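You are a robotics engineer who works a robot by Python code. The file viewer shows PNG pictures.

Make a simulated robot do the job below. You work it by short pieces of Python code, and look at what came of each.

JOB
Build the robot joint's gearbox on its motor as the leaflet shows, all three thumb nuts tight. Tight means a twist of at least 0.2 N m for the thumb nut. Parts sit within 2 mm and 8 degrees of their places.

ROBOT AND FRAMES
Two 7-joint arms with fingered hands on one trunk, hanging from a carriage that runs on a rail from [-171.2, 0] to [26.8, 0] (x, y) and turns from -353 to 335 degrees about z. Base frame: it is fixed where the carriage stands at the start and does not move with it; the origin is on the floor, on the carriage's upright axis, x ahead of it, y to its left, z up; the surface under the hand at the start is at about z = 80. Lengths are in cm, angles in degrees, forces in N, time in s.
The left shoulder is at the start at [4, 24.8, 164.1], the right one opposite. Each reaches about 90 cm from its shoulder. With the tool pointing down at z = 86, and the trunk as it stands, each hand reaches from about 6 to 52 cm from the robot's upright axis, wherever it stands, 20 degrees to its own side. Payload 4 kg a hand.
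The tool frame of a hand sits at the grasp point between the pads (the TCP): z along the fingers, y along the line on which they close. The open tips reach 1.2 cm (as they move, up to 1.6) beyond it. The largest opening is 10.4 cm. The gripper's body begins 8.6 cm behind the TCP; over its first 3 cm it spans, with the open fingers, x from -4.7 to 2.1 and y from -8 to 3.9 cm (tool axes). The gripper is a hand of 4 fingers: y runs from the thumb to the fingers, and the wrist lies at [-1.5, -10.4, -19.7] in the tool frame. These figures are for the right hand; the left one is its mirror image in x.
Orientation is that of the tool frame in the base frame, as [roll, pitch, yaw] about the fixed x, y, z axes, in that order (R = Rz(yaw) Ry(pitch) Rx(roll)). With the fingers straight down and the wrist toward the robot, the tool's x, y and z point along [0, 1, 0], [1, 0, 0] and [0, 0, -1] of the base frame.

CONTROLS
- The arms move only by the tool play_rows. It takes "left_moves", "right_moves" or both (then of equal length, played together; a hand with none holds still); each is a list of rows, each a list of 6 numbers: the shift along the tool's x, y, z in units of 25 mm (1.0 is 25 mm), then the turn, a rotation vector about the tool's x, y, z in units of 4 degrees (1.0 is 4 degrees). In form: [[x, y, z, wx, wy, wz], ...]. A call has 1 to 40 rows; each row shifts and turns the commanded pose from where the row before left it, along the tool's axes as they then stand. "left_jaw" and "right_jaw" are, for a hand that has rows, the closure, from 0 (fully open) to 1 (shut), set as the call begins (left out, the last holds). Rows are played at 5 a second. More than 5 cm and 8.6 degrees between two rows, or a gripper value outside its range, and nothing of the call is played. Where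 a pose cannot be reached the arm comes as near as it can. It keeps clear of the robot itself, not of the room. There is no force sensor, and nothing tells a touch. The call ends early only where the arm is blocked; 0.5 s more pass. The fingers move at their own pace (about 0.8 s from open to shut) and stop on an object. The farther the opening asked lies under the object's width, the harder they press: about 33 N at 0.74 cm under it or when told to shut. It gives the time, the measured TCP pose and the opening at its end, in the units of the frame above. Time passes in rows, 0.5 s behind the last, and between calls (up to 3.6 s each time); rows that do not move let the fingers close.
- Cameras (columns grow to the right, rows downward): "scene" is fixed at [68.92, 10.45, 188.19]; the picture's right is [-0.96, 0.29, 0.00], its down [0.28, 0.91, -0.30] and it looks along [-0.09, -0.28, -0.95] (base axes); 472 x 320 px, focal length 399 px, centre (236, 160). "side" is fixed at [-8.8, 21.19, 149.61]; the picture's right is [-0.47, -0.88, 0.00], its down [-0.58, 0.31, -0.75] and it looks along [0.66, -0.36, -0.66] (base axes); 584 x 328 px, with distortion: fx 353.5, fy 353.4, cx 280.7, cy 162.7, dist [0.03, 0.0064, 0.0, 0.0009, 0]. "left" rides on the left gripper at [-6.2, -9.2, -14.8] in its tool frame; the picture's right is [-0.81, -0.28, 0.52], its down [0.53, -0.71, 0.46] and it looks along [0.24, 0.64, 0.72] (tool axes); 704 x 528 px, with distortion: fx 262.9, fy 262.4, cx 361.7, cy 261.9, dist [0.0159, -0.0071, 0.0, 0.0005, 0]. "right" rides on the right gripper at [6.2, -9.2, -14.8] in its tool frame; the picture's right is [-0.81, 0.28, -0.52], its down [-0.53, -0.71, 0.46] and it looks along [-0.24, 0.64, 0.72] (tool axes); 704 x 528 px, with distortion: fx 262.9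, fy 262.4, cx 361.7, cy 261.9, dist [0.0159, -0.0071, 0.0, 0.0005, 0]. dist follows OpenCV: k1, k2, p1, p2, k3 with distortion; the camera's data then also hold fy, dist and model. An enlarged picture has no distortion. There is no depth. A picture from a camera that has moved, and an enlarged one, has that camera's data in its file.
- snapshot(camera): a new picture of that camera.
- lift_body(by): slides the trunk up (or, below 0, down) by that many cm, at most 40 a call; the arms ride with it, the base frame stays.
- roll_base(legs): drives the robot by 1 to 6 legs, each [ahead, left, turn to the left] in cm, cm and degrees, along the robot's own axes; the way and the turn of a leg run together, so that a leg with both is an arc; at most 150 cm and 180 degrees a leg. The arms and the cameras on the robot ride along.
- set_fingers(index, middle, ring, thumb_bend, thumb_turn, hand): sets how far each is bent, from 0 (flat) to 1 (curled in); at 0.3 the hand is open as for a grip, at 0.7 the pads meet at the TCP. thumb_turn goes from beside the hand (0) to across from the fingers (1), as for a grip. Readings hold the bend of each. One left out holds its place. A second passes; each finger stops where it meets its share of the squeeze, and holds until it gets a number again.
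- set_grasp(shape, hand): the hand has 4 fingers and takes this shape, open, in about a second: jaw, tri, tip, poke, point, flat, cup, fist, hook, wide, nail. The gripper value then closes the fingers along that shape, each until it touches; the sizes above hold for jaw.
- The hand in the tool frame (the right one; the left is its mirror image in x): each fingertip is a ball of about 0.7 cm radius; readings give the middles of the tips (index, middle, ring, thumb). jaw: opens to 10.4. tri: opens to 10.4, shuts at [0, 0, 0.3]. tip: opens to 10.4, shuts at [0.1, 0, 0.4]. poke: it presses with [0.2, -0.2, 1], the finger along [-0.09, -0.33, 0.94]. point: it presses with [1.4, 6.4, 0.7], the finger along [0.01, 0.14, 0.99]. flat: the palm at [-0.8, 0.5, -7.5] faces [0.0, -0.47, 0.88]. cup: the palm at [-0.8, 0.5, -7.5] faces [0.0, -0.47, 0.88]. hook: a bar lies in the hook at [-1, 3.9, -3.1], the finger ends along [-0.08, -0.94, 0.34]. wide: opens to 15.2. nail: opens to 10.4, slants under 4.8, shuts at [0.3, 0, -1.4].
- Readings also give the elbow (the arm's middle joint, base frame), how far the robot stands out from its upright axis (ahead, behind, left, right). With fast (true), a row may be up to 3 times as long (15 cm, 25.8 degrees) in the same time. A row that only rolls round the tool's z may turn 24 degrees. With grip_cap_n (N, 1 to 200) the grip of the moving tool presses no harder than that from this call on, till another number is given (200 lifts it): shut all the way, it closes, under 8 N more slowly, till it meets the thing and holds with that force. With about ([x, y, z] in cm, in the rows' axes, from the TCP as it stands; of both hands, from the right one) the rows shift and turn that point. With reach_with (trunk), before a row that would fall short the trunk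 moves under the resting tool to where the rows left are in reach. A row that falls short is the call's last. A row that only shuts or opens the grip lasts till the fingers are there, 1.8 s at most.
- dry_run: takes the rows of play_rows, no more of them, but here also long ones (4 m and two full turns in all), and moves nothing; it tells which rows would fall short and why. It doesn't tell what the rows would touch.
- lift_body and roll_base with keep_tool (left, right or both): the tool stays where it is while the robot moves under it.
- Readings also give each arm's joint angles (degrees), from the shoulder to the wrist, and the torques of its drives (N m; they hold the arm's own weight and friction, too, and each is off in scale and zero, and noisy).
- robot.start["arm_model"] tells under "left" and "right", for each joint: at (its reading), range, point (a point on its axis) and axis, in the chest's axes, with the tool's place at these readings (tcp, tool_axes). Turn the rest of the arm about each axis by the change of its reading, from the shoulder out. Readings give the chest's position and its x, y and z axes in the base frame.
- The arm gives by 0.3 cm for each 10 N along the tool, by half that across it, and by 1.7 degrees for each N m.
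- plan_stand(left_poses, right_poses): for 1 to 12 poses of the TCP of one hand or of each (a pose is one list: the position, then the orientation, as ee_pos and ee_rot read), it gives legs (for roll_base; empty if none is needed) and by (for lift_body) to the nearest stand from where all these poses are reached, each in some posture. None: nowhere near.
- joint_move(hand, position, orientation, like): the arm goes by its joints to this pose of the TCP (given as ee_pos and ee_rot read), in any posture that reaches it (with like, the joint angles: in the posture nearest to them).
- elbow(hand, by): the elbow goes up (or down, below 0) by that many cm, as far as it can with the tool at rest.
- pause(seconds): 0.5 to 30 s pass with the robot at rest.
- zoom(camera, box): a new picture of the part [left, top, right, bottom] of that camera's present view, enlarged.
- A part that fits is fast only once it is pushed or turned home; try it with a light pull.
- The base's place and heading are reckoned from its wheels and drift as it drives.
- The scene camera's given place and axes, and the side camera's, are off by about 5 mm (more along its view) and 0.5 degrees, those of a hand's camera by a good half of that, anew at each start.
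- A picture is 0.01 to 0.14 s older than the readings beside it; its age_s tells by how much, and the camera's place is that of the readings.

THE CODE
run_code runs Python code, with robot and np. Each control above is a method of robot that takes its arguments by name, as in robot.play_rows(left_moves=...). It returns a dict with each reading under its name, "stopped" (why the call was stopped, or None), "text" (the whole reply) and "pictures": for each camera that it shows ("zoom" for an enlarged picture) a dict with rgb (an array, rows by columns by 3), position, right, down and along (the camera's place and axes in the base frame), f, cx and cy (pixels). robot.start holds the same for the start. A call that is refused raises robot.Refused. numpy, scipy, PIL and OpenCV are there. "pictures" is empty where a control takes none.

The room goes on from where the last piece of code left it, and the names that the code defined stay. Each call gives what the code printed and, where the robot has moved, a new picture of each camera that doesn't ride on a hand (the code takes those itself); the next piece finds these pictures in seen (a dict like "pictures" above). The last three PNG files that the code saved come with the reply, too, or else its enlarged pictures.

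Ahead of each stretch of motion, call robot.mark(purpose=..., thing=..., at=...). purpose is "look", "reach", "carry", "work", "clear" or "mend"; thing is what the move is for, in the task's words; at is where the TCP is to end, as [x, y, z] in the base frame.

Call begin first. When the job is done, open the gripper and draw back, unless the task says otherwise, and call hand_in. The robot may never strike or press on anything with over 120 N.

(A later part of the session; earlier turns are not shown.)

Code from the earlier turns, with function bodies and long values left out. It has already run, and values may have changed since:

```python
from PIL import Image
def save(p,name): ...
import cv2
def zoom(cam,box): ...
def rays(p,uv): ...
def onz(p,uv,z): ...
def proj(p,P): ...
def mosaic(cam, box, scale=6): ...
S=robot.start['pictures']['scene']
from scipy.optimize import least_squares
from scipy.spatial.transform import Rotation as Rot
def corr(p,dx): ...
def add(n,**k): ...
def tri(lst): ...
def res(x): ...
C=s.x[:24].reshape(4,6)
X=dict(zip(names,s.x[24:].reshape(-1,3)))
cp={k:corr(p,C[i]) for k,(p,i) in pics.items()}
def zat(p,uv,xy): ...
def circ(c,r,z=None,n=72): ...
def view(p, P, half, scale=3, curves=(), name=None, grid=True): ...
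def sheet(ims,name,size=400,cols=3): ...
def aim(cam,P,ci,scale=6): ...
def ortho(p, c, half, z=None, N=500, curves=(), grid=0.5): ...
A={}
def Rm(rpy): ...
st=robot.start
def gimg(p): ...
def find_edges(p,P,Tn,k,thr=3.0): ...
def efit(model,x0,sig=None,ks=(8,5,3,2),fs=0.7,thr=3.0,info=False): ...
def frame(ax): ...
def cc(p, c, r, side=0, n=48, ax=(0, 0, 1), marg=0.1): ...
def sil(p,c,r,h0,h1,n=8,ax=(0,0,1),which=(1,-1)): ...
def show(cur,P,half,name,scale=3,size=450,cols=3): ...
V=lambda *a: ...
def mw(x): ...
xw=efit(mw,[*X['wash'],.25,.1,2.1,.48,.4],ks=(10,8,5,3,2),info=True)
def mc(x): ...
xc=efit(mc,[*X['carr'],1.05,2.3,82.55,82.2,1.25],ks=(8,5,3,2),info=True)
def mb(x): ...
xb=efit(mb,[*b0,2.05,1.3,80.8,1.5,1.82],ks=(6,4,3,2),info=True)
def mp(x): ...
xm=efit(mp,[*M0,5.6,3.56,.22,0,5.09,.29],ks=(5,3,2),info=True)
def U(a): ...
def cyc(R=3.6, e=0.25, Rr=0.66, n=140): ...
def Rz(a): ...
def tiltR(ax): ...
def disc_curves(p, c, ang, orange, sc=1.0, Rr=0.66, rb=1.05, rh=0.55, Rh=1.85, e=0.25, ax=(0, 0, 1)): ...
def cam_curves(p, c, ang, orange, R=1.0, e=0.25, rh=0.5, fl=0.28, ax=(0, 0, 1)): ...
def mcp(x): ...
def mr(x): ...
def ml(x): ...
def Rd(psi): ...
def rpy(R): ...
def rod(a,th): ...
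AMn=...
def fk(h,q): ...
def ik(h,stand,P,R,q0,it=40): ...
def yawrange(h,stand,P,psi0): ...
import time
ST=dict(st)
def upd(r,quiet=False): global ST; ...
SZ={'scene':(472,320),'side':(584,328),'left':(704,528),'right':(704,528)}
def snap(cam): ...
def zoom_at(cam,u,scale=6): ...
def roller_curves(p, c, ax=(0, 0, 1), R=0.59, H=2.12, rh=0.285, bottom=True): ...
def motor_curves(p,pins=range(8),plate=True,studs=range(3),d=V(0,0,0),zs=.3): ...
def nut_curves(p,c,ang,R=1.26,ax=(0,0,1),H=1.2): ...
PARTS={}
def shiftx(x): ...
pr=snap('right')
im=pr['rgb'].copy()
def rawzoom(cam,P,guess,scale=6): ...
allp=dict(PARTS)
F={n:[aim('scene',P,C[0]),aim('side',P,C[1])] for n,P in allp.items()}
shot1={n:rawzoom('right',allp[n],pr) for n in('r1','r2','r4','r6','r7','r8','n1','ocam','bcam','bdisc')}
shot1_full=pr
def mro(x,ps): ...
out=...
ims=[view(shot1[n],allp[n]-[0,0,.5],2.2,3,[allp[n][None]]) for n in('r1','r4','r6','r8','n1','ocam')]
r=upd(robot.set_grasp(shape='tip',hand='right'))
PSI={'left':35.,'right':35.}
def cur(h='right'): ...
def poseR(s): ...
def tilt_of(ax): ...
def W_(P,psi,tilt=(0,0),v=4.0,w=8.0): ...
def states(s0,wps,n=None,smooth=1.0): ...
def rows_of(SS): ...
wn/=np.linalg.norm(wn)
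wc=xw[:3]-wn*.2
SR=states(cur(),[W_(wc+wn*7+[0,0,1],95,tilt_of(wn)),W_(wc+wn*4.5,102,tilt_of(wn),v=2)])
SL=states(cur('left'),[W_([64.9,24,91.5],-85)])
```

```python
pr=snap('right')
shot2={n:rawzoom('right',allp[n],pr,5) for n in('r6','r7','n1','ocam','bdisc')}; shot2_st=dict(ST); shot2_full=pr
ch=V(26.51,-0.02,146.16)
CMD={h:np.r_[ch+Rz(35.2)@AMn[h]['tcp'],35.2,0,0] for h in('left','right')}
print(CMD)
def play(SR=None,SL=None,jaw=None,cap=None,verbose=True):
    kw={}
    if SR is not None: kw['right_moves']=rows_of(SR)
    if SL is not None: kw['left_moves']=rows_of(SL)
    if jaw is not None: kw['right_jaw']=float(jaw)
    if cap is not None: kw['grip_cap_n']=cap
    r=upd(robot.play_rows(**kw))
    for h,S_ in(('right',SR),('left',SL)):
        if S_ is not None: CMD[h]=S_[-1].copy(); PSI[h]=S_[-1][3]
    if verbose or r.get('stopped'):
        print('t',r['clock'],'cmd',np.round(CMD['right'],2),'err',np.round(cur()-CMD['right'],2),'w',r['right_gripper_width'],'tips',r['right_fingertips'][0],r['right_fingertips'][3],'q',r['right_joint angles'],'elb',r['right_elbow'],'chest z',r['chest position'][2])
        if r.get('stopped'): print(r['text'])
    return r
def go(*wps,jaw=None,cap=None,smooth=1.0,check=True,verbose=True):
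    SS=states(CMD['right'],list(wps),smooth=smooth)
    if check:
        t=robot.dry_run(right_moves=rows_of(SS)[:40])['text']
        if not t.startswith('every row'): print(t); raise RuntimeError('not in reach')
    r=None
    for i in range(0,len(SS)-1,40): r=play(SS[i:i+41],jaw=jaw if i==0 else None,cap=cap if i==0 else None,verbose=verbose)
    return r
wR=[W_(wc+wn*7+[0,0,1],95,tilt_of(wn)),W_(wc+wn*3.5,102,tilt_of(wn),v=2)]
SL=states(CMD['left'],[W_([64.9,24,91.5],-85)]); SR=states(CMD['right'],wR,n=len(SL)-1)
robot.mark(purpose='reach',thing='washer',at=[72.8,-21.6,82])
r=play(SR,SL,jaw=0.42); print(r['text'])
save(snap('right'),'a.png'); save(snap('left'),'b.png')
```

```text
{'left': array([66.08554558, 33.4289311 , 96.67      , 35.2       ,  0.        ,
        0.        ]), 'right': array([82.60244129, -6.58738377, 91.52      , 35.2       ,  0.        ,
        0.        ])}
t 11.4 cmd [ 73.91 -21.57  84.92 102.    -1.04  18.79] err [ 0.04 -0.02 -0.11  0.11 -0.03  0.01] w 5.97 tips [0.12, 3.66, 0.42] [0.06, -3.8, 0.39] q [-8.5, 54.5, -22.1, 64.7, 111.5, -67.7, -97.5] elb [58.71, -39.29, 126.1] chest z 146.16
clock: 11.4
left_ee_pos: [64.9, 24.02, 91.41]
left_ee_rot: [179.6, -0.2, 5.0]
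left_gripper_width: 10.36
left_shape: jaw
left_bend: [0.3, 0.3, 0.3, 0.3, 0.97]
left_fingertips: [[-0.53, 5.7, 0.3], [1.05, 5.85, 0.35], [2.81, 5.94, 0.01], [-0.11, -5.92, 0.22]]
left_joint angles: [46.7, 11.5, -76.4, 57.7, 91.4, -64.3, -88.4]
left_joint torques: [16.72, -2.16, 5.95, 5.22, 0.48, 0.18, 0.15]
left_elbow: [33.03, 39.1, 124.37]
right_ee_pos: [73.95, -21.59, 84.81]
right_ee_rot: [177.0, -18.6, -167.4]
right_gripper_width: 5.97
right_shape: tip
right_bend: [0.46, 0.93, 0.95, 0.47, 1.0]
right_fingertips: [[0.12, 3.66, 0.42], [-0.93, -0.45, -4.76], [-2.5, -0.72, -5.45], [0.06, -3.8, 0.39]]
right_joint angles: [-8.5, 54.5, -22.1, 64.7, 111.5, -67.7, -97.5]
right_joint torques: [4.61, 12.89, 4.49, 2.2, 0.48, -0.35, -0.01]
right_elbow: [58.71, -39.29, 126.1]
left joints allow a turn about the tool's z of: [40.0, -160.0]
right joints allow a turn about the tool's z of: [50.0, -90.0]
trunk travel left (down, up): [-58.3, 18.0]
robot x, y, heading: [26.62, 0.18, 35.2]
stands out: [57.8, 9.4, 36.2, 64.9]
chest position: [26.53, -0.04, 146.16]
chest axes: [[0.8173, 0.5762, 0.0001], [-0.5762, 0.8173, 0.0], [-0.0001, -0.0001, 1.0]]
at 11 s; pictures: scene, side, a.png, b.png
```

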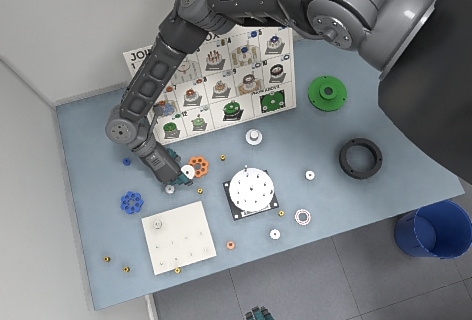

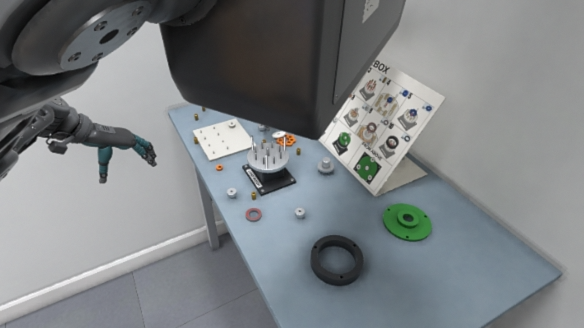

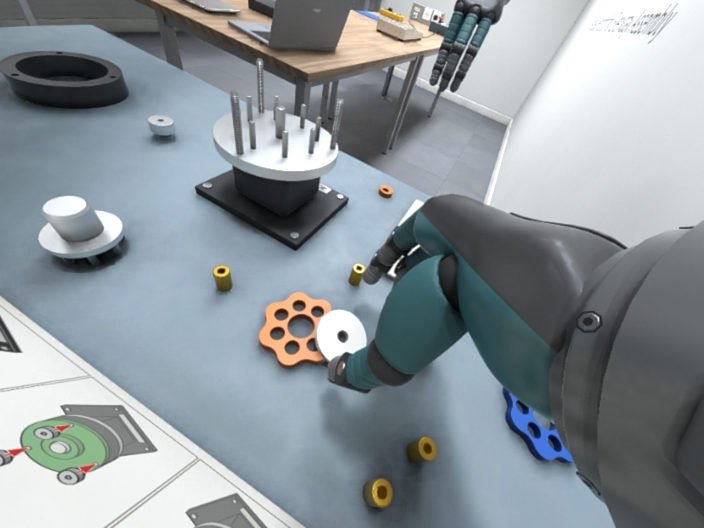

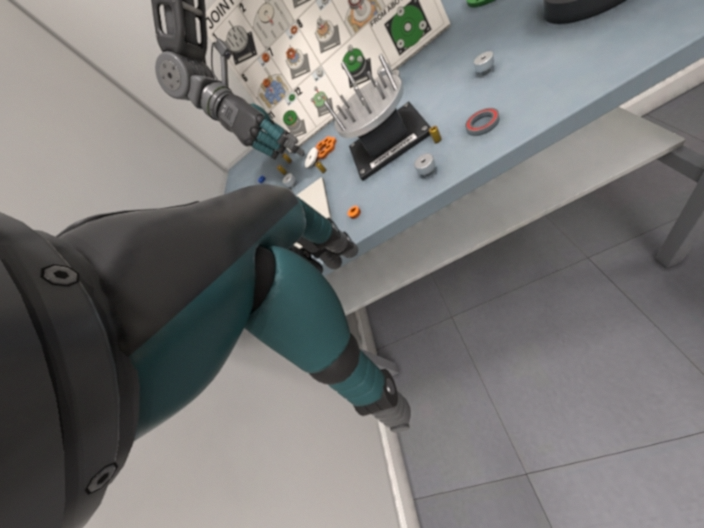

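```python
import pickle
MNT={'right':(V(6.2,-9.2,-14.8),np.array([[-.8108,.2752,-.5164],[-.5324,-.7132,.4559],[-.2428,.6446,.7249]]).T),
     'left':(V(-6.2,-9.2,-14.8),np.array([[-.8108,-.2752,.5164],[.5324,-.7132,.4559],[.2428,.6446,.7249]]).T)}
for h in MNT:
    u_,_,v_=np.linalg.svd(MNT[h][1]); MNT[h]=(MNT[h][0],u_@v_)
def rv(v):
    th=np.linalg.norm(v); return np.eye(3) if th<1e-12 else rod(np.array(v)/th,np.radians(th))
def setcam(p,pos,Rc):
    gimg(p); q=dict(p); q['position']=pos; q['right'],q['down'],q['along']=Rc.T; return q
def toolcam(p,h,P,R,Xh): return setcam(p,P+R@(MNT[h][0]+Xh[:3]),R@rv(Xh[3:])@MNT[h][1])
PIV=V(57.9,-10.6,0)
def b2w(P,R,Y): return PIV+Rz(Y[2])@(P-PIV)+V(Y[0],Y[1],0),Rz(Y[2])@R
def toolW(s,Y,d):
    P,R=b2w(s[:3],poseR(s),Y); return P+d[:3],rv(d[3:])@R
pr=snap('right'); pl=snap('left')
shot3={n:rawzoom('right',P,pr,sc) for n,P,sc in[('motor',xm[:3]+[0,0,2],4),('wash',xw[:3],5),('odisc',x_odisc[:3],5),('r1',allp['r1'],6),('r2',allp['r2'],6),('r3',allp['r3'],6),('r4',allp['r4'],6),('carr',xc[:3]-[0,0,2],5),('n2',allp['n2'],6),('ocam',allp['ocam'],6)]}; shot3_full=pr; shot3_cmd=CMD['right'].copy()
shotL={n:rawzoom('left',P,pl,sc) for n,P,sc in[('motor',xm[:3]+[0,0,2],6),('wash',xw[:3],6),('r4',allp['r4'],6),('r5',allp['r5'],6),('bear',xb[:3],6),('ocam',allp['ocam'],6),('n2',allp['n2'],6),('n3',allp['n3'],6)]}; shotL_full=pl
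# part models: name -> function(pic, own parameters, shared sizes)
def carr_curves(p,c,d,ax=(0,0,1)):
    a=np.array(ax,float)/np.linalg.norm(ax); f=c-a*d[3]
    return [cc(p,c,d[0],1,48,ax),cc(p,f,d[1],1,64,ax,marg=-.4),cc(p,f,d[2],1,48,ax),sil(p,f,d[2],.3,2,8,ax)]
def bear_curves(p,c,d,ax=(0,0,1)):
    a=np.array(ax,float)/np.linalg.norm(ax)
    return [cc(p,c,d[0],-1,48,ax),cc(p,c,d[2],0,48,ax),cc(p,c,d[3],0,48,ax),cc(p,c,d[1],0,48,ax),cc(p,c-a*d[4],d[0],1,48,ax,marg=.3)]
def wash_curves(p,c,ax,d):
    a=np.array(ax,float)/np.linalg.norm(ax)
    return [cc(p,c,d[0],-1,48,ax),cc(p,c,d[1],0,24,ax),cc(p,c-a*d[2],d[0],1,48,ax,marg=.3)]
def motor2(p,x,d,pins=range(8),plate=True,studs=range(3),zs=.3):
    c0=x[:3]; L=[]
    if plate: L.append(cc(p,c0,d[0],-1,90))
    for i in pins:
        c=c0+d[1]*U(45*i+x[3]); L+=[sil(p,c,d[2],.3,1.9,5),cc(p,c,d[2],1,12)]
    for i in studs:
        c=c0+d[3]*U(120*i+30+x[3]); L+=[sil(p,c,d[4],zs,4.2,12)]+([cc(p,c,d[4],1,12)] if zs<.5 else [])
    return L
PM={}; G={}
G['d_r']=V(.58,2.1); G['d_m']=V(5.674,3.569,.244,5.103,.29); G['d_w']=V(2.181,.475,.403); G['d_d']=V(.991,.683,1.042,.536,1.848,.243); G['d_c']=V(.977,.24,.477,.3)
G['d_k']=V(1.089,2.332,1.234,2.33); G['d_b']=V(2.035,1.265,1.51,1.789,.77); G['d_n']=V(1.26,1.2)
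for i in range(1,9):
    n='r%d'%i; G[n]=np.r_[PARTS[n][:2],82.83]; PM[n]=('d_r',lambda p,x,d:roller_curves(p,x,R=d[0],H=d[1]))
G['motor']=np.r_[xm[:3],0]; PM['motor']=('d_m',motor2)
G['wash']=xw[:5].copy(); PM['wash']=('d_w',lambda p,x,d:wash_curves(p,x[:3],(x[3],x[4],1),d))
G['bdisc']=x_bdisc[:4].copy(); PM['bdisc']=('d_d',lambda p,x,d:disc_curves(p,x[:3],x[3],0,*d))
G['odisc']=x_odisc[:4].copy(); PM['odisc']=('d_d',lambda p,x,d:disc_curves(p,x[:3],x[3],1,*d))
G['bcam']=x_bcam[:4].copy(); PM['bcam']=('d_c',lambda p,x,d:cam_curves(p,x[:3],x[3],0,*d))
G['ocam']=x_ocam[:4].copy(); PM['ocam']=('d_c',lambda p,x,d:cam_curves(p,x[:3],x[3],1,*d))
G['carr']=xc[:3].copy(); PM['carr']=('d_k',carr_curves)
G['bear']=xb[:3].copy(); PM['bear']=('d_b',bear_curves)
for n in('n1','n2','n3'):
    ps=F[n]+[cp['R'],cp['L']]; best=None
    for a0 in(0,10,20):
        md=lambda x:sum([nut_curves(p,x[:3],x[3],x[4],H=x[5]) for p in ps],[])
        x=efit(md,[*X[n],a0,1.26,1.2],ks=(4,3,2),info=True); print(n,np.round(x,2))
    G[n]=x[:4].copy(); PM[n]=('d_n',lambda p,x,d:nut_curves(p,x[:3],x[3],d[0],H=d[1]))
def curves(p,n): return PM[n][1](p,G[n],G[PM[n][0]])
s1=np.r_[ch+[0,0,18]+Rz(35.2)@AMn['right']['tcp'],35.2,0,0]; s2=s1-[0,0,18,0,0,0]
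SH={'R1':('right',s1,shot1,shot1_full),'R2':('right',s2,shot2,shot2_full),'R3':('right',shot3_cmd,shot3,shot3_full),'L1':('left',CMD['left'].copy(),shotL,shotL_full)}
D0={}; ims=[]
for k,(h,s,zs,full) in SH.items():
    cam=lambda p,d:toolcam(p,h,*toolW(s,np.zeros(3),d),np.zeros(6))
    d=efit(lambda d:sum([curves(cam(full,d),n) for n in zs],[]),np.zeros(6),[.5]*6,ks=(6,5,4,3,2),info=True)
    d=efit(lambda d:sum([curves(cam(zs[n],d),n) for n in zs],[]),d,[.5]*6,ks=(12,8,5,3),info=True); D0[k]=d; print(k,np.round(d,2))
    for n in list(zs)[:4] if k!='R1' else ['r4','r6','ocam','bdisc']:
        ims+=show(curves(cam(zs[n],d),n),G[n][:3],6.5 if n=='motor' else 3.3,None,size=400)
sheet(ims,'a.png',400,4)
```

```text
n 128 of 130 med 0.29 inl 0.98 sd [0.014 0.009 0.025 2.519 0.011 0.036]
n1 [ 78.5  -18.31  82.8    7.66   1.28   1.16]
  n 128 of 129 med 0.29 inl 0.98 sd [0.013 0.009 0.025 2.52  0.011 0.035]
n1 [ 78.5  -18.31  82.81   8.39   1.28   1.17]
  n 130 of 130 med 0.29 inl 0.98 sd [0.013 0.009 0.024 2.437 0.011 0.035]
n1 [ 78.5  -18.31  82.8   10.74   1.29   1.16]
  n 121 of 130 med 0.28 inl 0.89 sd [0.006 0.006 0.023 1.694 0.009 0.042]
n2 [ 40.71 -10.73  82.77   8.8    1.26   1.2 ]
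  n 121 of 130 med 0.3 inl 0.88 sd [0.006 0.006 0.023 1.675 0.008 0.041]
n2 [ 40.71 -10.73  82.78   9.19   1.25   1.21]
  n 121 of 130 med 0.31 inl 0.87 sd [0.006 0.006 0.022 1.684 0.008 0.041]
n2 [ 40.71 -10.73  82.78   9.5    1.26   1.21]
  n 123 of 128 med 0.28 inl 0.98 sd [0.007 0.007 0.018 1.852 0.008 0.03 ]
n3 [55.09  1.69 82.81 -1.32  1.25  1.21]
  n 122 of 128 med 0.26 inl 0.98 sd [0.007 0.007 0.018 1.824 0.008 0.029]
n3 [55.09  1.69 82.81 -1.12  1.26  1.21]
  n 124 of 129 med 0.24 inl 0.98 sd [0.007 0.007 0.018 1.804 0.007 0.029]
n3 [55.09  1.69 82.81 28.09  1.25  1.21]
  n 626 of 771 med 0.32 inl 0.85 sd [0.094 0.079 0.037 0.15  0.183 0.032]
  n 593 of 772 med 0.77 inl 0.69 sd [0.022 0.018 0.009 0.033 0.043 0.007]
R1 [-0.36  0.09  0.25  0.02  0.05  0.11]
  n 488 of 497 med 0.19 inl 0.97 sd [0.026 0.03  0.017 0.132 0.116 0.029]
  n 487 of 496 med 0.44 inl 0.88 sd [0.007 0.007 0.004 0.031 0.032 0.008]
R2 [-0.6   0.01  0.44  0.36 -0.56  0.02]
  n 613 of 1015 med 0.71 inl 0.7 sd [0.011 0.011 0.025 0.074 0.077 0.045]
  n 329 of 1016 med 1.11 inl 0.54 sd [0.004 0.004 0.008 0.028 0.019 0.013]
R3 [-0.37  0.06  0.28 -0.08 -1.21  0.05]
  n 738 of 748 med 0.36 inl 0.83 sd [0.056 0.039 0.074 0.105 0.072 0.09 ]
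  n 722 of 748 med 0.29 inl 0.93 sd [0.011 0.006 0.012 0.019 0.014 0.017]
L1 [-0.18 -0.88 -0.25 -0.3  -0.32 -0.18]
at 11 s; pictures: a.png
```

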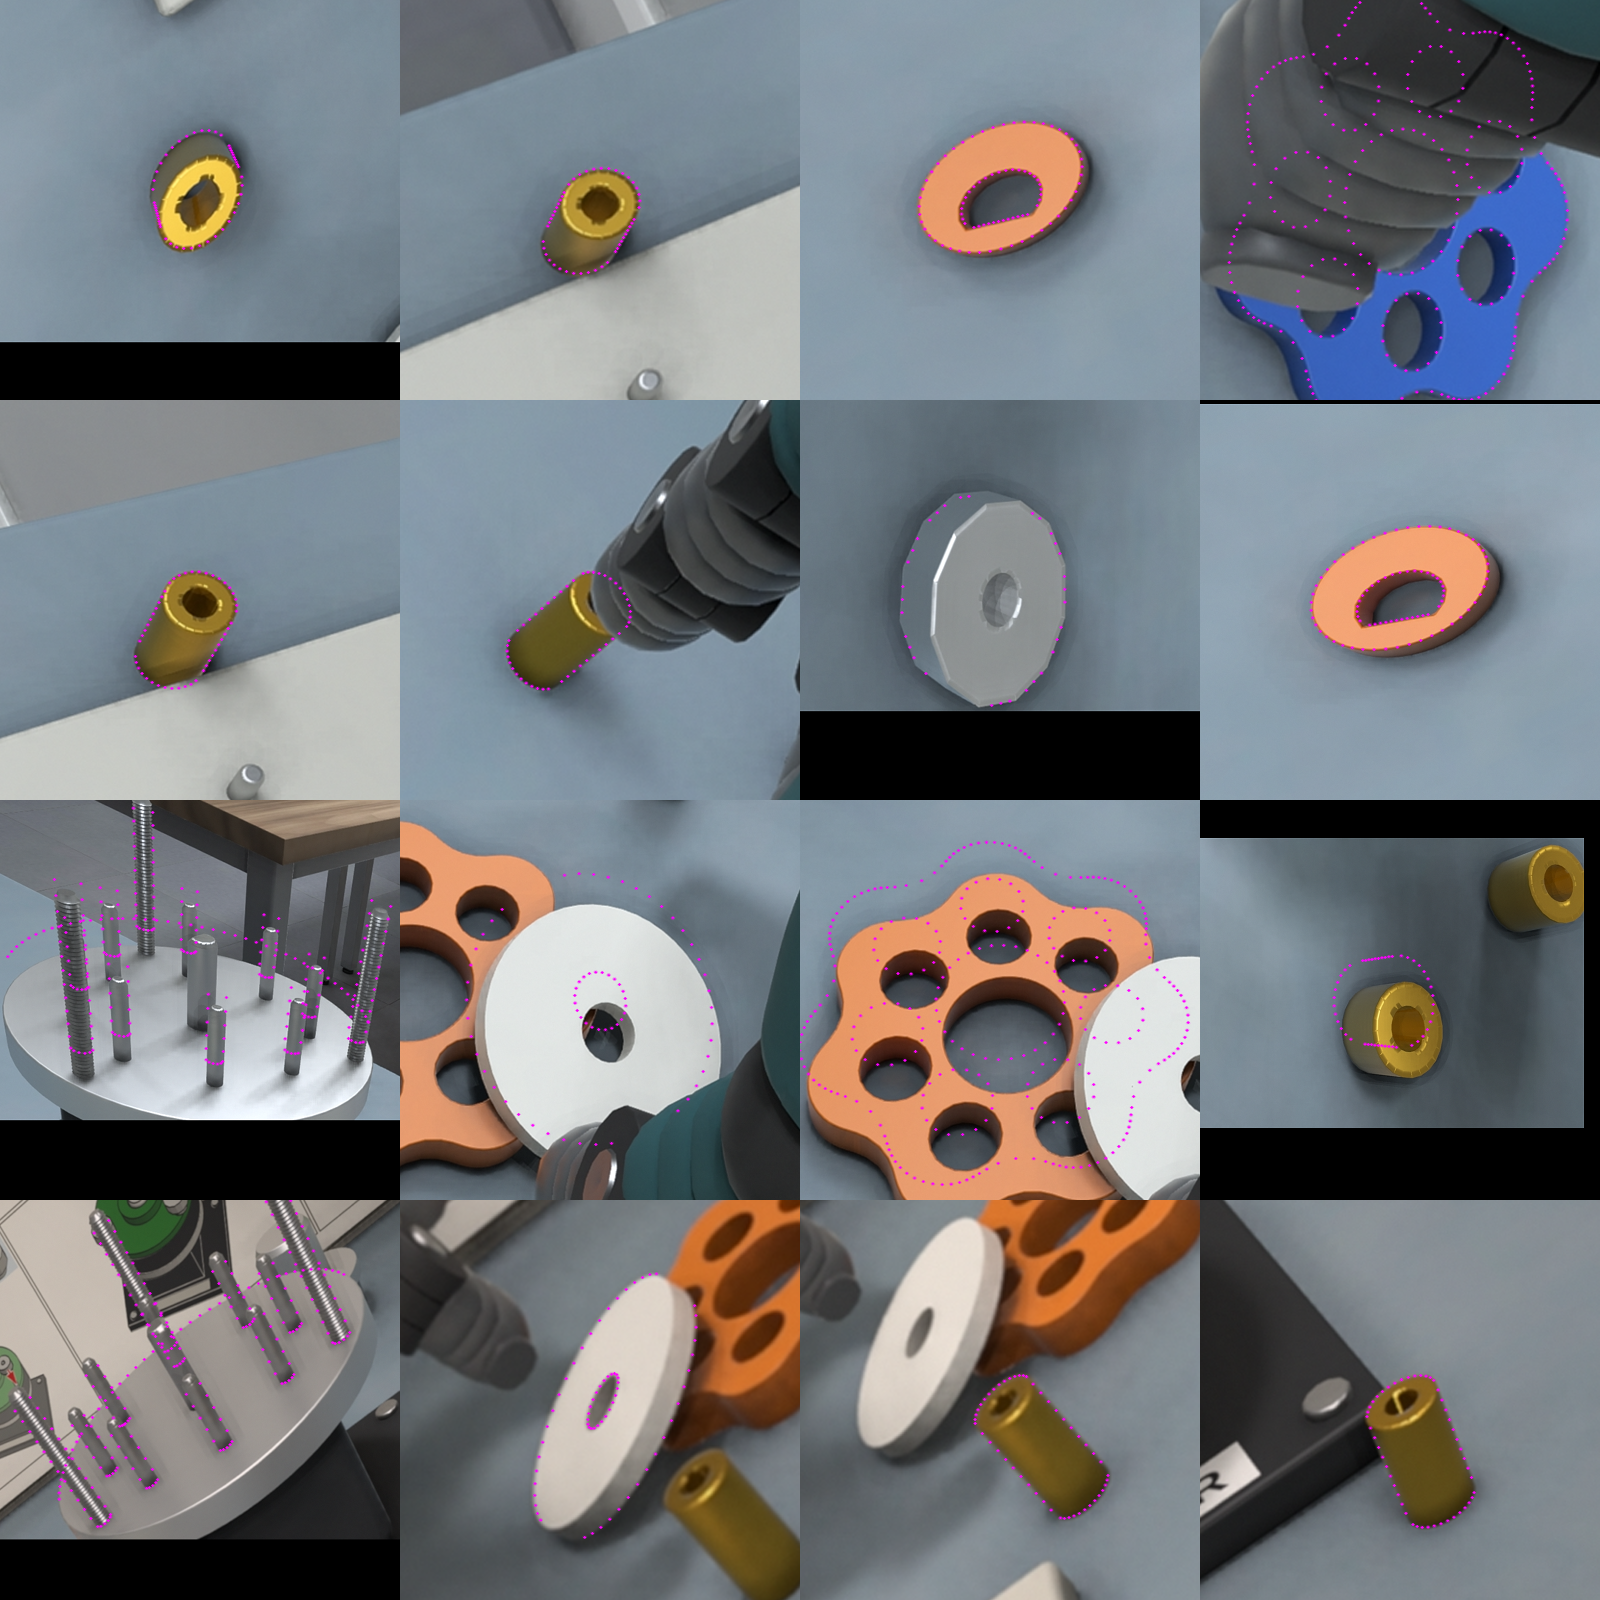

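```python
def pnp(k,pts):
    h,s,zs,full=SH[k]
    f=lambda d:np.r_[np.concatenate([proj(toolcam(full,h,*toolW(s,np.zeros(3),d),np.zeros(6)),P)-uv for P,uv in pts]),d/1.]
    s_=least_squares(f,np.zeros(6)); print(np.round(s_.x,2),np.round(s_.fun[:-6],1)); return s_.x
d=pnp('R3',[(G['wash'][:3],(343,336)),(G['odisc'][:3],(301,326)),(G['r3'],(222,271)),(G['r4'],(358,267)),(G['r2'],(425,447)),(G['r1'],(379,492)),(G['carr'],(64,206)),(G['n2'][:3],(160,119)),(X['sB'],(235,94)),(X['sC'],(260,60)),(X['sA'],(341,101))])
h,s,zs,full=SH['R3']; cam=lambda p,d:toolcam(p,h,*toolW(s,np.zeros(3),d),np.zeros(6))
d=efit(lambda d:sum([curves(cam(zs[n],d),n) for n in zs],[]),d,[.5]*6,ks=(12,8,5,3),info=True); D0['R3']=d; print(np.round(d,2))
def uncorr(p,c):
    q=dict(p); R=rv(c[3:]).T; q['position']=p['position']-c[:3]
    for k in('right','down','along'): q[k]=R@p[k]
    return q
OBS=[]  # (pic, camera key, part)
rawS=S; rawD=st['pictures']['side']
for n,(a,b) in F.items():
    OBS.append((a,'S',n))
    if n!='r4': OBS.append((b,'D',n))
OBS+=[(A['carr'][0],'S','carr'),(A['carr'][1],'D','carr')]
for n in('motor','carr','wash','bear','bdisc','odisc','bcam','ocam'): OBS+=[(A[n][2],'R0',n),(A[n][3],'L0',n)]
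for n in ['r%d'%i for i in range(1,9)]+['n1','n2','n3']: OBS+=[(cp['R'],'R0',n),(cp['L'],'L0',n)]
for k,(h,s,zs,full) in SH.items():
    for n in zs:
        if (k,n) not in(('R1','r1'),('R1','bdisc')): OBS.append((zs[n],k,n))
SH['R0']=('right',np.r_[V(0,0,164.16)+AMn['right']['tcp'],0,0,0],{},None); SH['L0']=('left',np.r_[V(0,0,164.16)+AMn['left']['tcp'],0,0,0],{},None)
G['S']=C[0].copy(); G['D']=C[1].copy(); G['Xright']=np.zeros(6); G['Xleft']=np.zeros(6); G['Y']=np.zeros(3); G['T']=V(80.75)
for k in D0: G[k]=D0[k].copy()
for k,q in(('R0',cp['R']),('L0',cp['L'])):
    h,s=SH[k][:2]; Rc=np.c_[q['right'],q['down'],q['along']]; Rt=Rc@MNT[h][1].T
    G[k]=np.r_[q['position']-Rt@MNT[h][0]-s[:3],Rot.from_matrix(Rt@poseR(s).T).as_rotvec(degrees=True)]
def camof(p,k):
    if k in('S','D'):
        b=rawS if k=='S' else rawD; c=G[k]
        return setcam(p,np.array(b['position'])+c[:3],rv(c[3:])@np.c_[b['right'],b['down'],b['along']])
    h,s=SH[k][:2]; Y=np.zeros(3) if k in('R0','L0') else G['Y']
    return toolcam(p,h,*toolW(s,Y,G[k]),G['X'+h])
def camdeps(k): return [k] if k in('S','D') else [k,'X'+SH[k][0]]+([] if k in('R0','L0') else ['Y'])
HGT={'bdisc':.745,'odisc':.745,'bcam':.745,'ocam':.745}
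def priors():
    L=[(['S'],lambda:G['S']/V(.5,.5,.8,.5,.5,.5)),(['D'],lambda:G['D']/V(.7,.6,.7,.5,.5,.5)),(['Xright'],lambda:G['Xright']/.3),(['Xleft'],lambda:G['Xleft']/.3),(['Y'],lambda:G['Y']/.6)]
    for k in SH: L.append(([k],lambda k=k:G[k]/(V(.05,.05,.05,.1,.1,.1)*(3 if k=='L1' else 1))))
    for i in range(1,9): L.append((['r%d'%i,'T','d_r'],lambda i=i:(G['r%d'%i][2]-G['d_r'][1]-G['T'])/.015))
    for n in HGT: L.append(([n,'T'],lambda n=n:(G[n][2]-HGT[n]-G['T'])/.025))
    L.append((['bear','T','d_b'],lambda:(G['bear'][2]-G['d_b'][4]-G['T'])/.02))
    L.append((['n1','n2','n3'],lambda:V(G['n1'][2]-G['n2'][2],G['n1'][2]-G['n3'][2])/.02))
    return L
def ba(ks=(4,3,2),its=3,wt=.35,free=None):
    keys=[k for k in G if free is None or k in free]; off={}; N=0
    for k in keys: off[k]=N; N+=len(G[k])
    for kk in ks:
        blocks=[]
        for p,k,n in OBS:
            E=[]
            for c_ in curves(camof(p,k),n):
                e,nn,ok=find_edges(c_[0],c_[1],c_[2],kk); E.append((e,nn,ok&c_[3]))
            def f(p=p,k=k,n=n,E=E):
                cs=curves(camof(p,k),n); m=np.concatenate([e[2] for e in E])
                if not m.any(): return np.zeros(0)
                return ((np.atleast_2d(proj(cs[0][0],np.vstack([c_[1] for c_ in cs])[m]))-np.vstack([e[0] for e in E])[m])*np.vstack([e[1] for e in E])[m]).sum(1)
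            blocks.append((camdeps(k)+[n,PM[n][0]],f,1))
        blocks+=[(d,f,0) for d,f in priors()]
        Js=[]
        for deps,f,rob in blocks:
            r0=f(); J=[];idx=[]
            for k in deps:
                if k not in off: continue
                for j in range(len(G[k])):
                    G[k][j]+=1e-4; J.append((f()-r0)/1e-4); G[k][j]-=1e-4; idx.append(off[k]+j)
            Js.append((np.array(J).T.reshape(len(r0),len(idx)),np.array(idx,int)))
        for it in range(its*3):
            H=np.eye(N)*1e-2; g=np.zeros(N); allr=[]
            for (deps,f,rob),(J,idx) in zip(blocks,Js):
                if not len(idx): continue
                r0=f(); w=wt/(1+(r0/.8)**2) if rob else np.ones(len(r0))
                if rob: allr.append(r0)
                H[np.ix_(idx,idx)]+=J.T@(J*w[:,None]); g[idx]+=J.T@(w*r0)
            dx=-np.linalg.solve(H,g)
            for k in keys: G[k]=G[k]+dx[off[k]:off[k]+len(G[k])]
        allr=np.concatenate(allr); print(kk,len(allr),'med',np.median(np.abs(allr)).round(3),'step',np.abs(dx).max().round(4))
    sd=np.sqrt(np.diag(np.linalg.inv(H))); return {k:sd[off[k]:off[k]+len(G[k])] for k in keys}
np.set_printoptions(suppress=True,linewidth=200)
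t0=time.time(); sd=ba(ks=(5,3,3,2)); print(time.time()-t0)
for k in G: print(k,np.round(G[k],3),np.round(sd[k],2) if k in('Xright','Y','T','d_m','motor') else '')
```

```text
[-0.61  0.24  0.82  0.15 -0.63 -0.  ] [-1.5  0.5 -0.7 -0.  -0.5 -0.   0.4  1.8  0.2  0.8  1.2 -1.1  1.  -0.5
 -0.1  0.1 -0.3 -0.1 -0.1  0.1 -0.1 -1. ]
  n 948 of 1016 med 0.65 inl 0.72 sd [0.002 0.002 0.004 0.01  0.01  0.006]
[-0.64  0.27  0.6   0.19 -0.07  0.01]
5 9433 med 0.201 step 0.0522
3 9325 med 0.193 step 0.0045
3 9313 med 0.193 step 0.0016
2 9189 med 0.185 step 0.0029
17.69720768928528
d_r [0.594 2.101] 
d_m [5.727 3.602 0.246 5.152 0.29 ] [0.01 0.01 0.   0.01 0.  ]
d_w [2.198 0.488 0.408] 
d_d [1.002 0.69  1.048 0.543 1.846 0.244] 
d_c [0.98  0.248 0.495 0.314] 
d_k [1.092 2.35  1.244 2.369] 
d_b [2.048 1.276 1.521 1.803 0.799] 
d_n [1.294 1.176] 
r1 [ 79.852 -28.766  82.393] 
r2 [ 81.618 -25.545  82.39 ] 
r3 [ 62.665 -22.879  82.398] 
r4 [ 71.41  -15.463  82.398] 
r5 [52.083 -2.991 82.398] 
r6 [82.633  3.199 82.399] 
r7 [95.348 -1.031 82.4  ] 
r8 [99.719 -5.078 82.399] 
motor [ 58.316 -10.505  87.8     0.005] [0.07 0.07 0.2  0.11]
wash [ 73.451 -21.671  81.372   0.339   0.021] 
bdisc [ 90.304 -18.091  81.064  88.606] 
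odisc [ 70.186 -22.62   81.063 182.315] 
bcam [ 88.831 -30.055  81.058  12.729] 
ocam [  67.545    0.759   81.076 -106.099] 
carr [ 52.428 -25.981  84.654] 
bear [46.652 -0.419 81.101] 
n1 [ 79.179 -18.321  82.357   8.964] 
n2 [ 40.989 -10.684  82.359   8.725] 
n3 [55.51   1.865 82.35  28.207] 
S [ 0.13   0.084  1.08   0.158 -0.029 -0.244] 
D [ 0.01  -0.073  0.565  0.042  0.136  0.306] 
Xright [ 0.089  0.037 -0.191 -0.265 -0.109 -0.14 ] [0.06 0.07 0.19 0.06 0.06 0.11]
Xleft [ 0.198  0.421  0.503 -0.069  0.111  0.061] 
Y [-0.029  0.052  0.006] [0.09 0.09 0.1 ]
T [80.3] [0.21]
R1 [ 0.015  0.015  0.003 -0.052 -0.008  0.033] 
R2 [-0.015 -0.014 -0.005  0.003 -0.066 -0.043] 
R3 [-0.002  0.006  0.017 -0.018  0.066  0.025] 
L1 [ 0.022 -0.056 -0.004 -0.282 -0.182 -0.102] 
R0 [-0.006 -0.004 -0.008  0.    -0.003  0.005] 
L0 [ 0.005  0.004 -0.014 -0.005  0.028  0.006]
at 11 s; pictures: none, as the robot has not moved
```

```python
def sph(p,c,r,n=40): return cc(p,c,r,0,n,ax=np.array(p['position'])-c)
def tipsW(P,R,which=(0,3)): return [P+R@np.array(ST['right_fingertips'][i]) for i in which]
def camR(p,P,R): return toolcam(p,'right',P,R,G['Xright'])
def zR(Pt,P,R,scale=5): return camR(zoom_at('right',proj(camR(shot3_full,P,R),Pt),scale),P,R)
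def zL(Pt,scale=6): return camof(zoom_at('left',proj(camof(shotL_full,'L1'),Pt),scale),'L1')
def zS(Pt,scale=6): return camof(zoom_at('scene',proj(camof(rawS,'S'),Pt),scale),'S')
def zD(Pt,scale=6): return camof(zoom_at('side',proj(camof(rawD,'D'),Pt),scale),'D')
P,R=toolW(CMD['right'],G['Y'],G['R3']); tp=tipsW(P,R); print(np.round(tp,2))
ims=[]
for t in tp:
    for p in(zR(t,P,R,4),zL(t),zS(t)):
        ims+=show([sph(p,t,.7)],t,2.2,None,size=500)
sheet(ims,'a.png',500,3)
```

```text
[[ 72.9  -17.96  84.76]
 [ 74.46 -25.25  84.4 ]]
code10:46: RuntimeWarning: invalid value encountered in divide
  v=np.array(p['position'])-c; v=v-ax*(v@ax); v/=np.linalg.norm(v)
at 11 s; pictures: a.png
```

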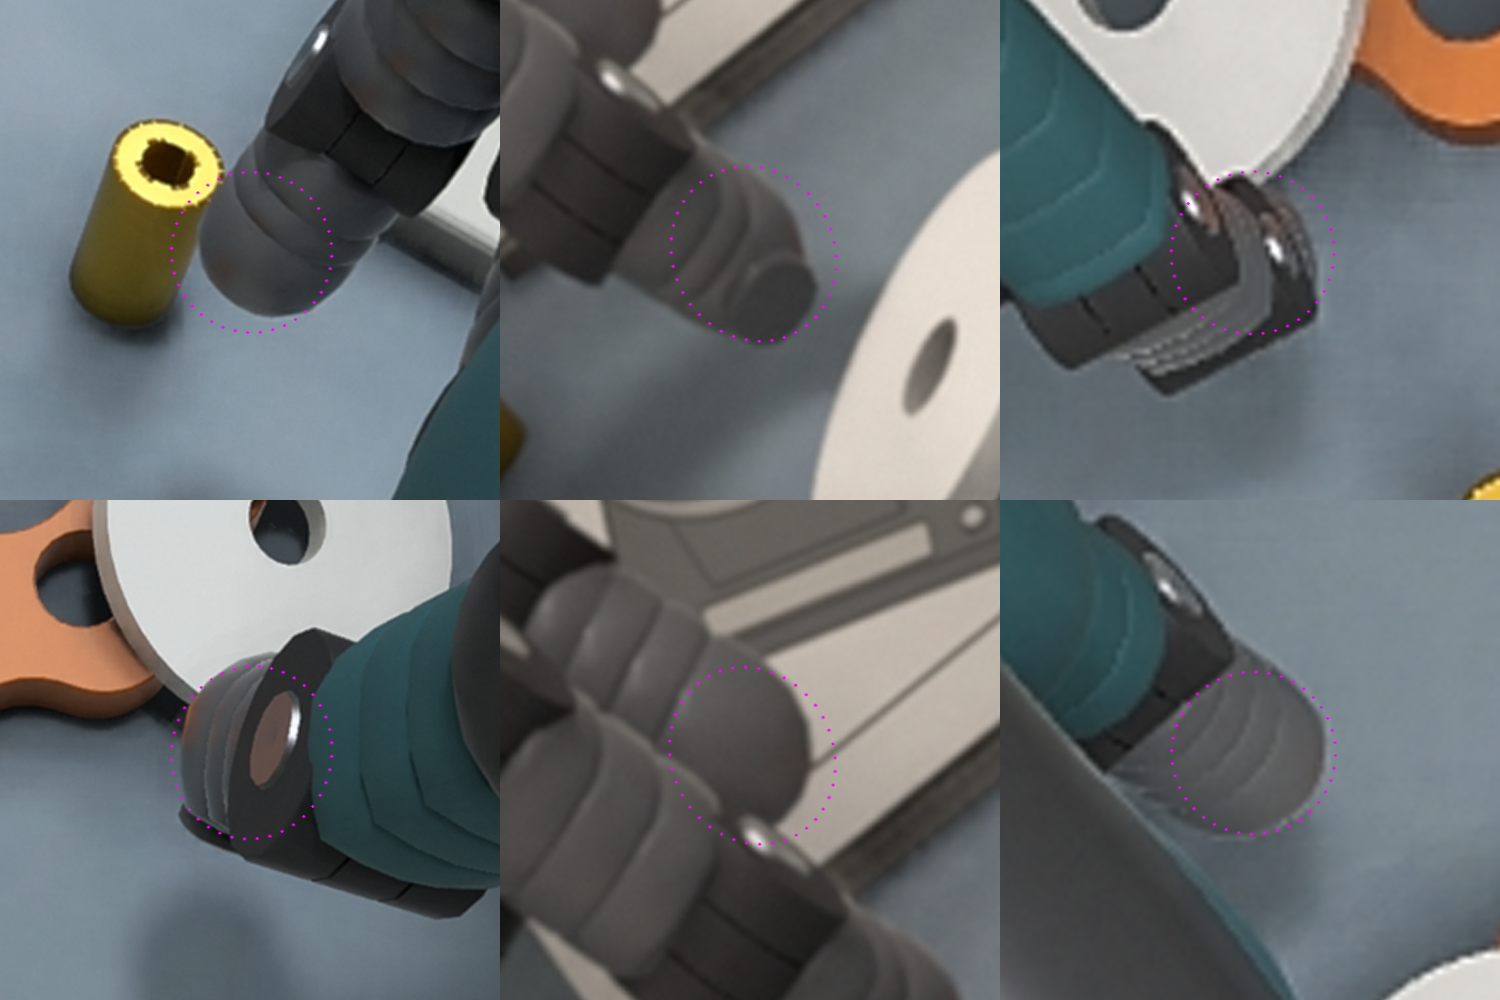

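```python
import warnings; warnings.filterwarnings('ignore')
def sph_m(p,c,r,a0,a1,n=72):
    cu=sph(p,c,r,n); u=proj(p,cu[1])-proj(p,c); a=np.degrees(np.arctan2(u[:,1],u[:,0]))
    return (p,cu[1],cu[2],((a-a0)%360)<(a1-a0))
pi_=[zR(tp[0],P,R,4),zL(tp[0])]; pt_=[zR(tp[1],P,R,4),zL(tp[1]),zS(tp[1])]
mi=lambda x:[sph_m(pi_[0],x[:3],x[3],50,200),sph_m(pi_[1],x[:3],x[3],-60,5),sph_m(pi_[1],x[:3],x[3],105,135)]
mt=lambda x:[sph_m(pt_[0],x[:3],x[3],150,220),sph_m(pt_[1],x[:3],x[3],-50,50),sph_m(pt_[2],x[:3],x[3],-30,110)]
xi=efit(mi,[*(tp[0]+R@V(-.1,0,-.15)),.62],[1,1,1,.2],ks=(10,6,4,3),thr=2,info=True); xt=efit(mt,[*(tp[1]+R@V(0,0,-.15)),.68],[1,1,1,.2],ks=(8,6,4,3),thr=2,info=True)
print(R.T@(xi[:3]-P),xi[3],ST['right_fingertips'][0]); print(R.T@(xt[:3]-P),xt[3],ST['right_fingertips'][3])
sheet(show(mi(xi),tp[0],1.6,None,size=450)+show(mt(xt),tp[1],1.6,None,size=450),'a.png',450,3)
```

```text
n 47 of 47 med 0.17 inl 0.96 sd [0.006 0.017 0.029 0.01 ]
  n 60 of 60 med 0.24 inl 0.97 sd [0.017 0.01  0.018 0.015]
[0.03873633 3.71973606 0.17179345] 0.6650709237892504 [0.12, 3.66, 0.42]
[ 0.02404313 -3.83420492  0.12562651] 0.7560590541175768 [0.06, -3.8, 0.39]
at 11 s; pictures: a.png
```

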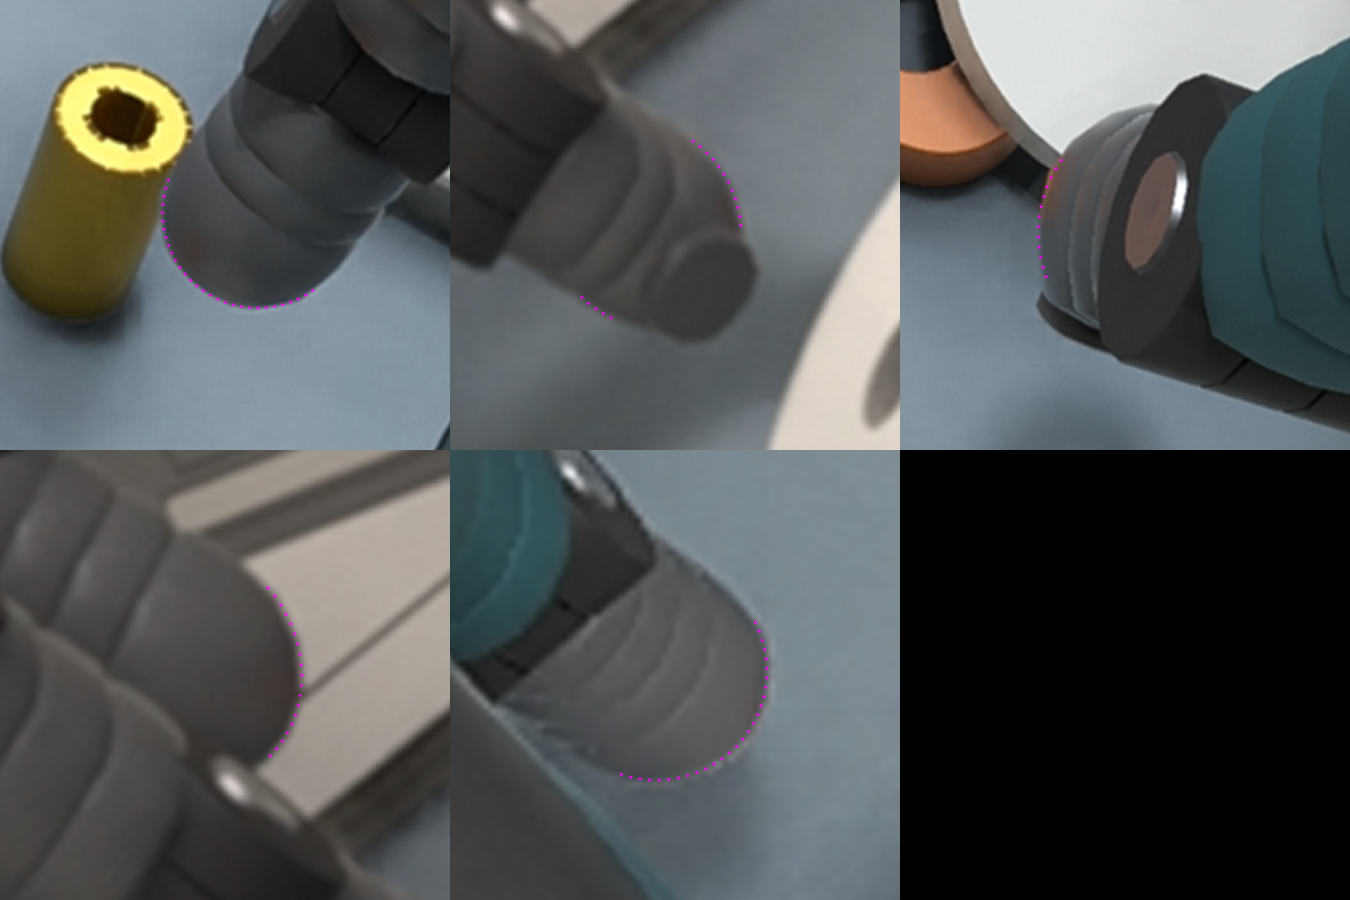

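```python
_pri=priors
def priors(): return _pri()+[(['T'],lambda:(G['T']-80.03)/.02)]
sd=ba(ks=(3,2))
for k in('Xright','Xleft','Y','T','motor','wash','d_m','R3','L1'): print(k,np.round(G[k],3))
T=float(G['T'][0])
def w2b(P):
    Y=G['Y']; return PIV+Rz(-Y[2])@(np.array(P)-PIV-V(Y[0],Y[1],0))
def tcp_for(Pw,off,psi,tilt=(0,0)):
    # commanded TCP that puts the tool point off at the world point Pw
    return w2b(Pw)-poseR(np.r_[0,0,0,psi,tilt[0],tilt[1]])@np.array(off,float)
wn=V(G['wash'][3],G['wash'][4],1); wn/=np.linalg.norm(wn); wc=G['wash'][:3]-wn*.2
tl=tilt_of(wn); Pg=tcp_for(wc+wn*.12,(.07,-.02,.4),102,tl); print(Pg)
robot.mark(purpose='reach',thing='washer',at=list(Pg))
r=go(W_(Pg+wn*2.2,102,tl,v=1.5),W_(Pg,102,tl,v=1.0))
def toolnow(): return toolW(CMD['right'],G['Y'],np.zeros(6))
P,R=toolnow(); tp=tipsW(P,R)
ims=[]
for p in(zR(wc,P,R,3),zL(wc),zS(wc)): ims+=show(curves(p,'wash')+[sph(p,t,.7) for t in tp],wc,4.5,None,size=600)
sheet(ims,'a.png',600,3)
```

```text
3 9311 med 0.19 step 0.0004
2 9179 med 0.186 step 0.0004
Xright [ 0.072 -0.016  0.046 -0.269 -0.107 -0.098]
Xleft [ 0.197  0.404  0.722 -0.064  0.109  0.098]
Y [0.004 0.065 0.01 ]
T [80.032]
motor [ 58.302 -10.523  87.54   -0.035]
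wash [ 73.443 -21.709  81.106   0.339   0.021]
d_m [5.732 3.605 0.246 5.156 0.29 ]
R3 [-0.001 -0.     0.002 -0.008  0.063  0.021]
L1 [ 0.009 -0.067 -0.028 -0.287 -0.183 -0.111]
[ 73.59974945 -21.73661326  81.38775412]
t 13.0 cmd [ 73.6  -21.74  81.39 102.    -1.19  18.73] err [ 0.1   0.04  0.01 -0.04 -0.14  0.11] w 6.03 tips [0.12, 3.66, 0.42] [0.03, -3.89, 0.3] q [-3.7, 49.0, -24.0, 55.2, 108.8, -68.9, -102.2] elb [58.67, -36.53, 123.39] chest z 146.17
at 13 s; pictures: scene, side, a.png
```

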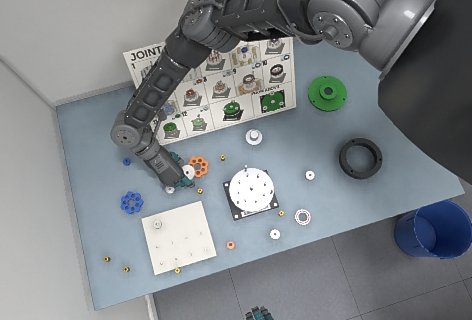

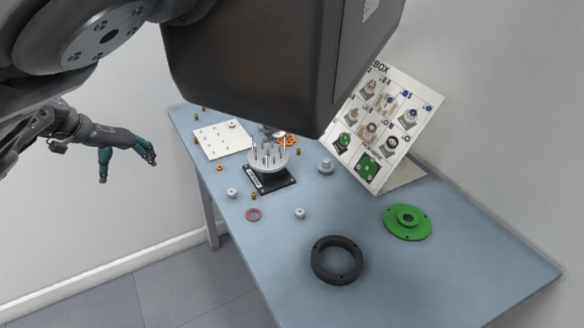

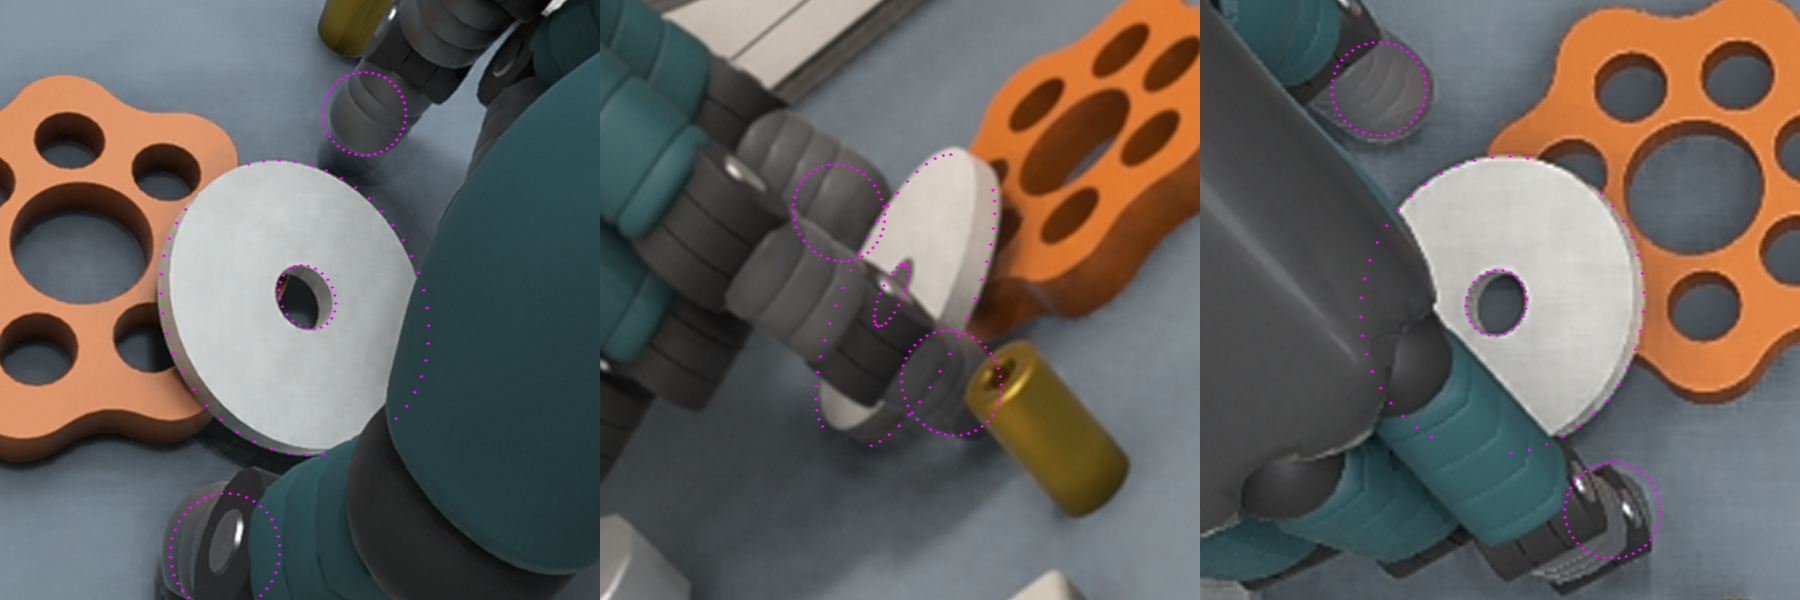

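```python
def hold(n=1,jaw=None,cap=None,dz=0.,verbose=True):
    s=CMD['right']; SS=np.array([s+V(0,0,dz*min(1,i),0,0,0) for i in range(n+1)])
    return play(SS,jaw=jaw,cap=cap,verbose=verbose)
r=hold(1,jaw=1.0,cap=8,dz=0.05)
print(r['text'])
P,R=toolnow(); tp=tipsW(P,R)
ims=[]
for p in(zR(wc,P,R,3),zL(wc),zS(wc)): ims+=show(curves(p,'wash')+[sph(p,t,.7) for t in tp],wc,4.5,None,size=600)
sheet(ims,'a.png',600,3)
```

```text
t 14.7 cmd [ 73.6  -21.74  81.44 102.    -1.19  18.73] err [ 0.08 -0.   -0.04 -0.23 -0.18  0.1 ] w 3.73 tips [-0.05, 1.86, 0.47] [0.18, -3.45, 0.28] q [-3.7, 49.1, -24.1, 55.3, 108.8, -68.9, -102.1] elb [58.83, -36.55, 123.92] chest z 146.16
clock: 14.7
left_ee_pos: [64.91, 23.98, 91.38]
left_ee_rot: [179.6, -0.1, 5.1]
left_gripper_width: 10.36
left_shape: jaw
left_bend: [0.3, 0.3, 0.3, 0.3, 0.97]
left_fingertips: [[-0.53, 5.7, 0.3], [1.05, 5.85, 0.35], [2.81, 5.94, 0.01], [-0.11, -5.92, 0.22]]
left_joint angles: [46.6, 11.5, -76.4, 57.7, 91.3, -64.2, -88.3]
left_joint torques: [16.9, -2.82, 6.68, 5.21, 0.56, 0.06, 0.12]
left_elbow: [33.14, 39.28, 124.28]
right_ee_pos: [73.68, -21.74, 81.4]
right_ee_rot: [177.4, -18.7, -167.8]
right_gripper_width: 3.73
right_shape: tip
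right_bend: [0.6, 0.94, 0.96, 0.51, 1.0]
right_fingertips: [[-0.05, 1.86, 0.47], [-0.85, -0.4, -4.88], [-2.54, -0.75, -5.68], [0.18, -3.45, 0.28]]
right_joint angles: [-3.7, 49.1, -24.1, 55.3, 108.8, -68.9, -102.1]
right_joint torques: [5.15, 11.34, 3.98, 2.04, 0.5, -0.42, -0.14]
right_elbow: [58.83, -36.55, 123.92]
right joints allow a turn about the tool's z of: [50.0, -80.0]
trunk travel left (down, up): [-58.3, 18.0]
robot x, y, heading: [26.62, 0.18, 35.2]
stands out: [57.8, 9.4, 36.2, 64.9]
chest position: [26.55, -0.07, 146.16]
chest axes: [[0.8173, 0.5762, 0.0], [-0.5762, 0.8173, -0.0004], [-0.0002, 0.0003, 1.0]]
at 15 s; pictures: scene, side, a.png
```

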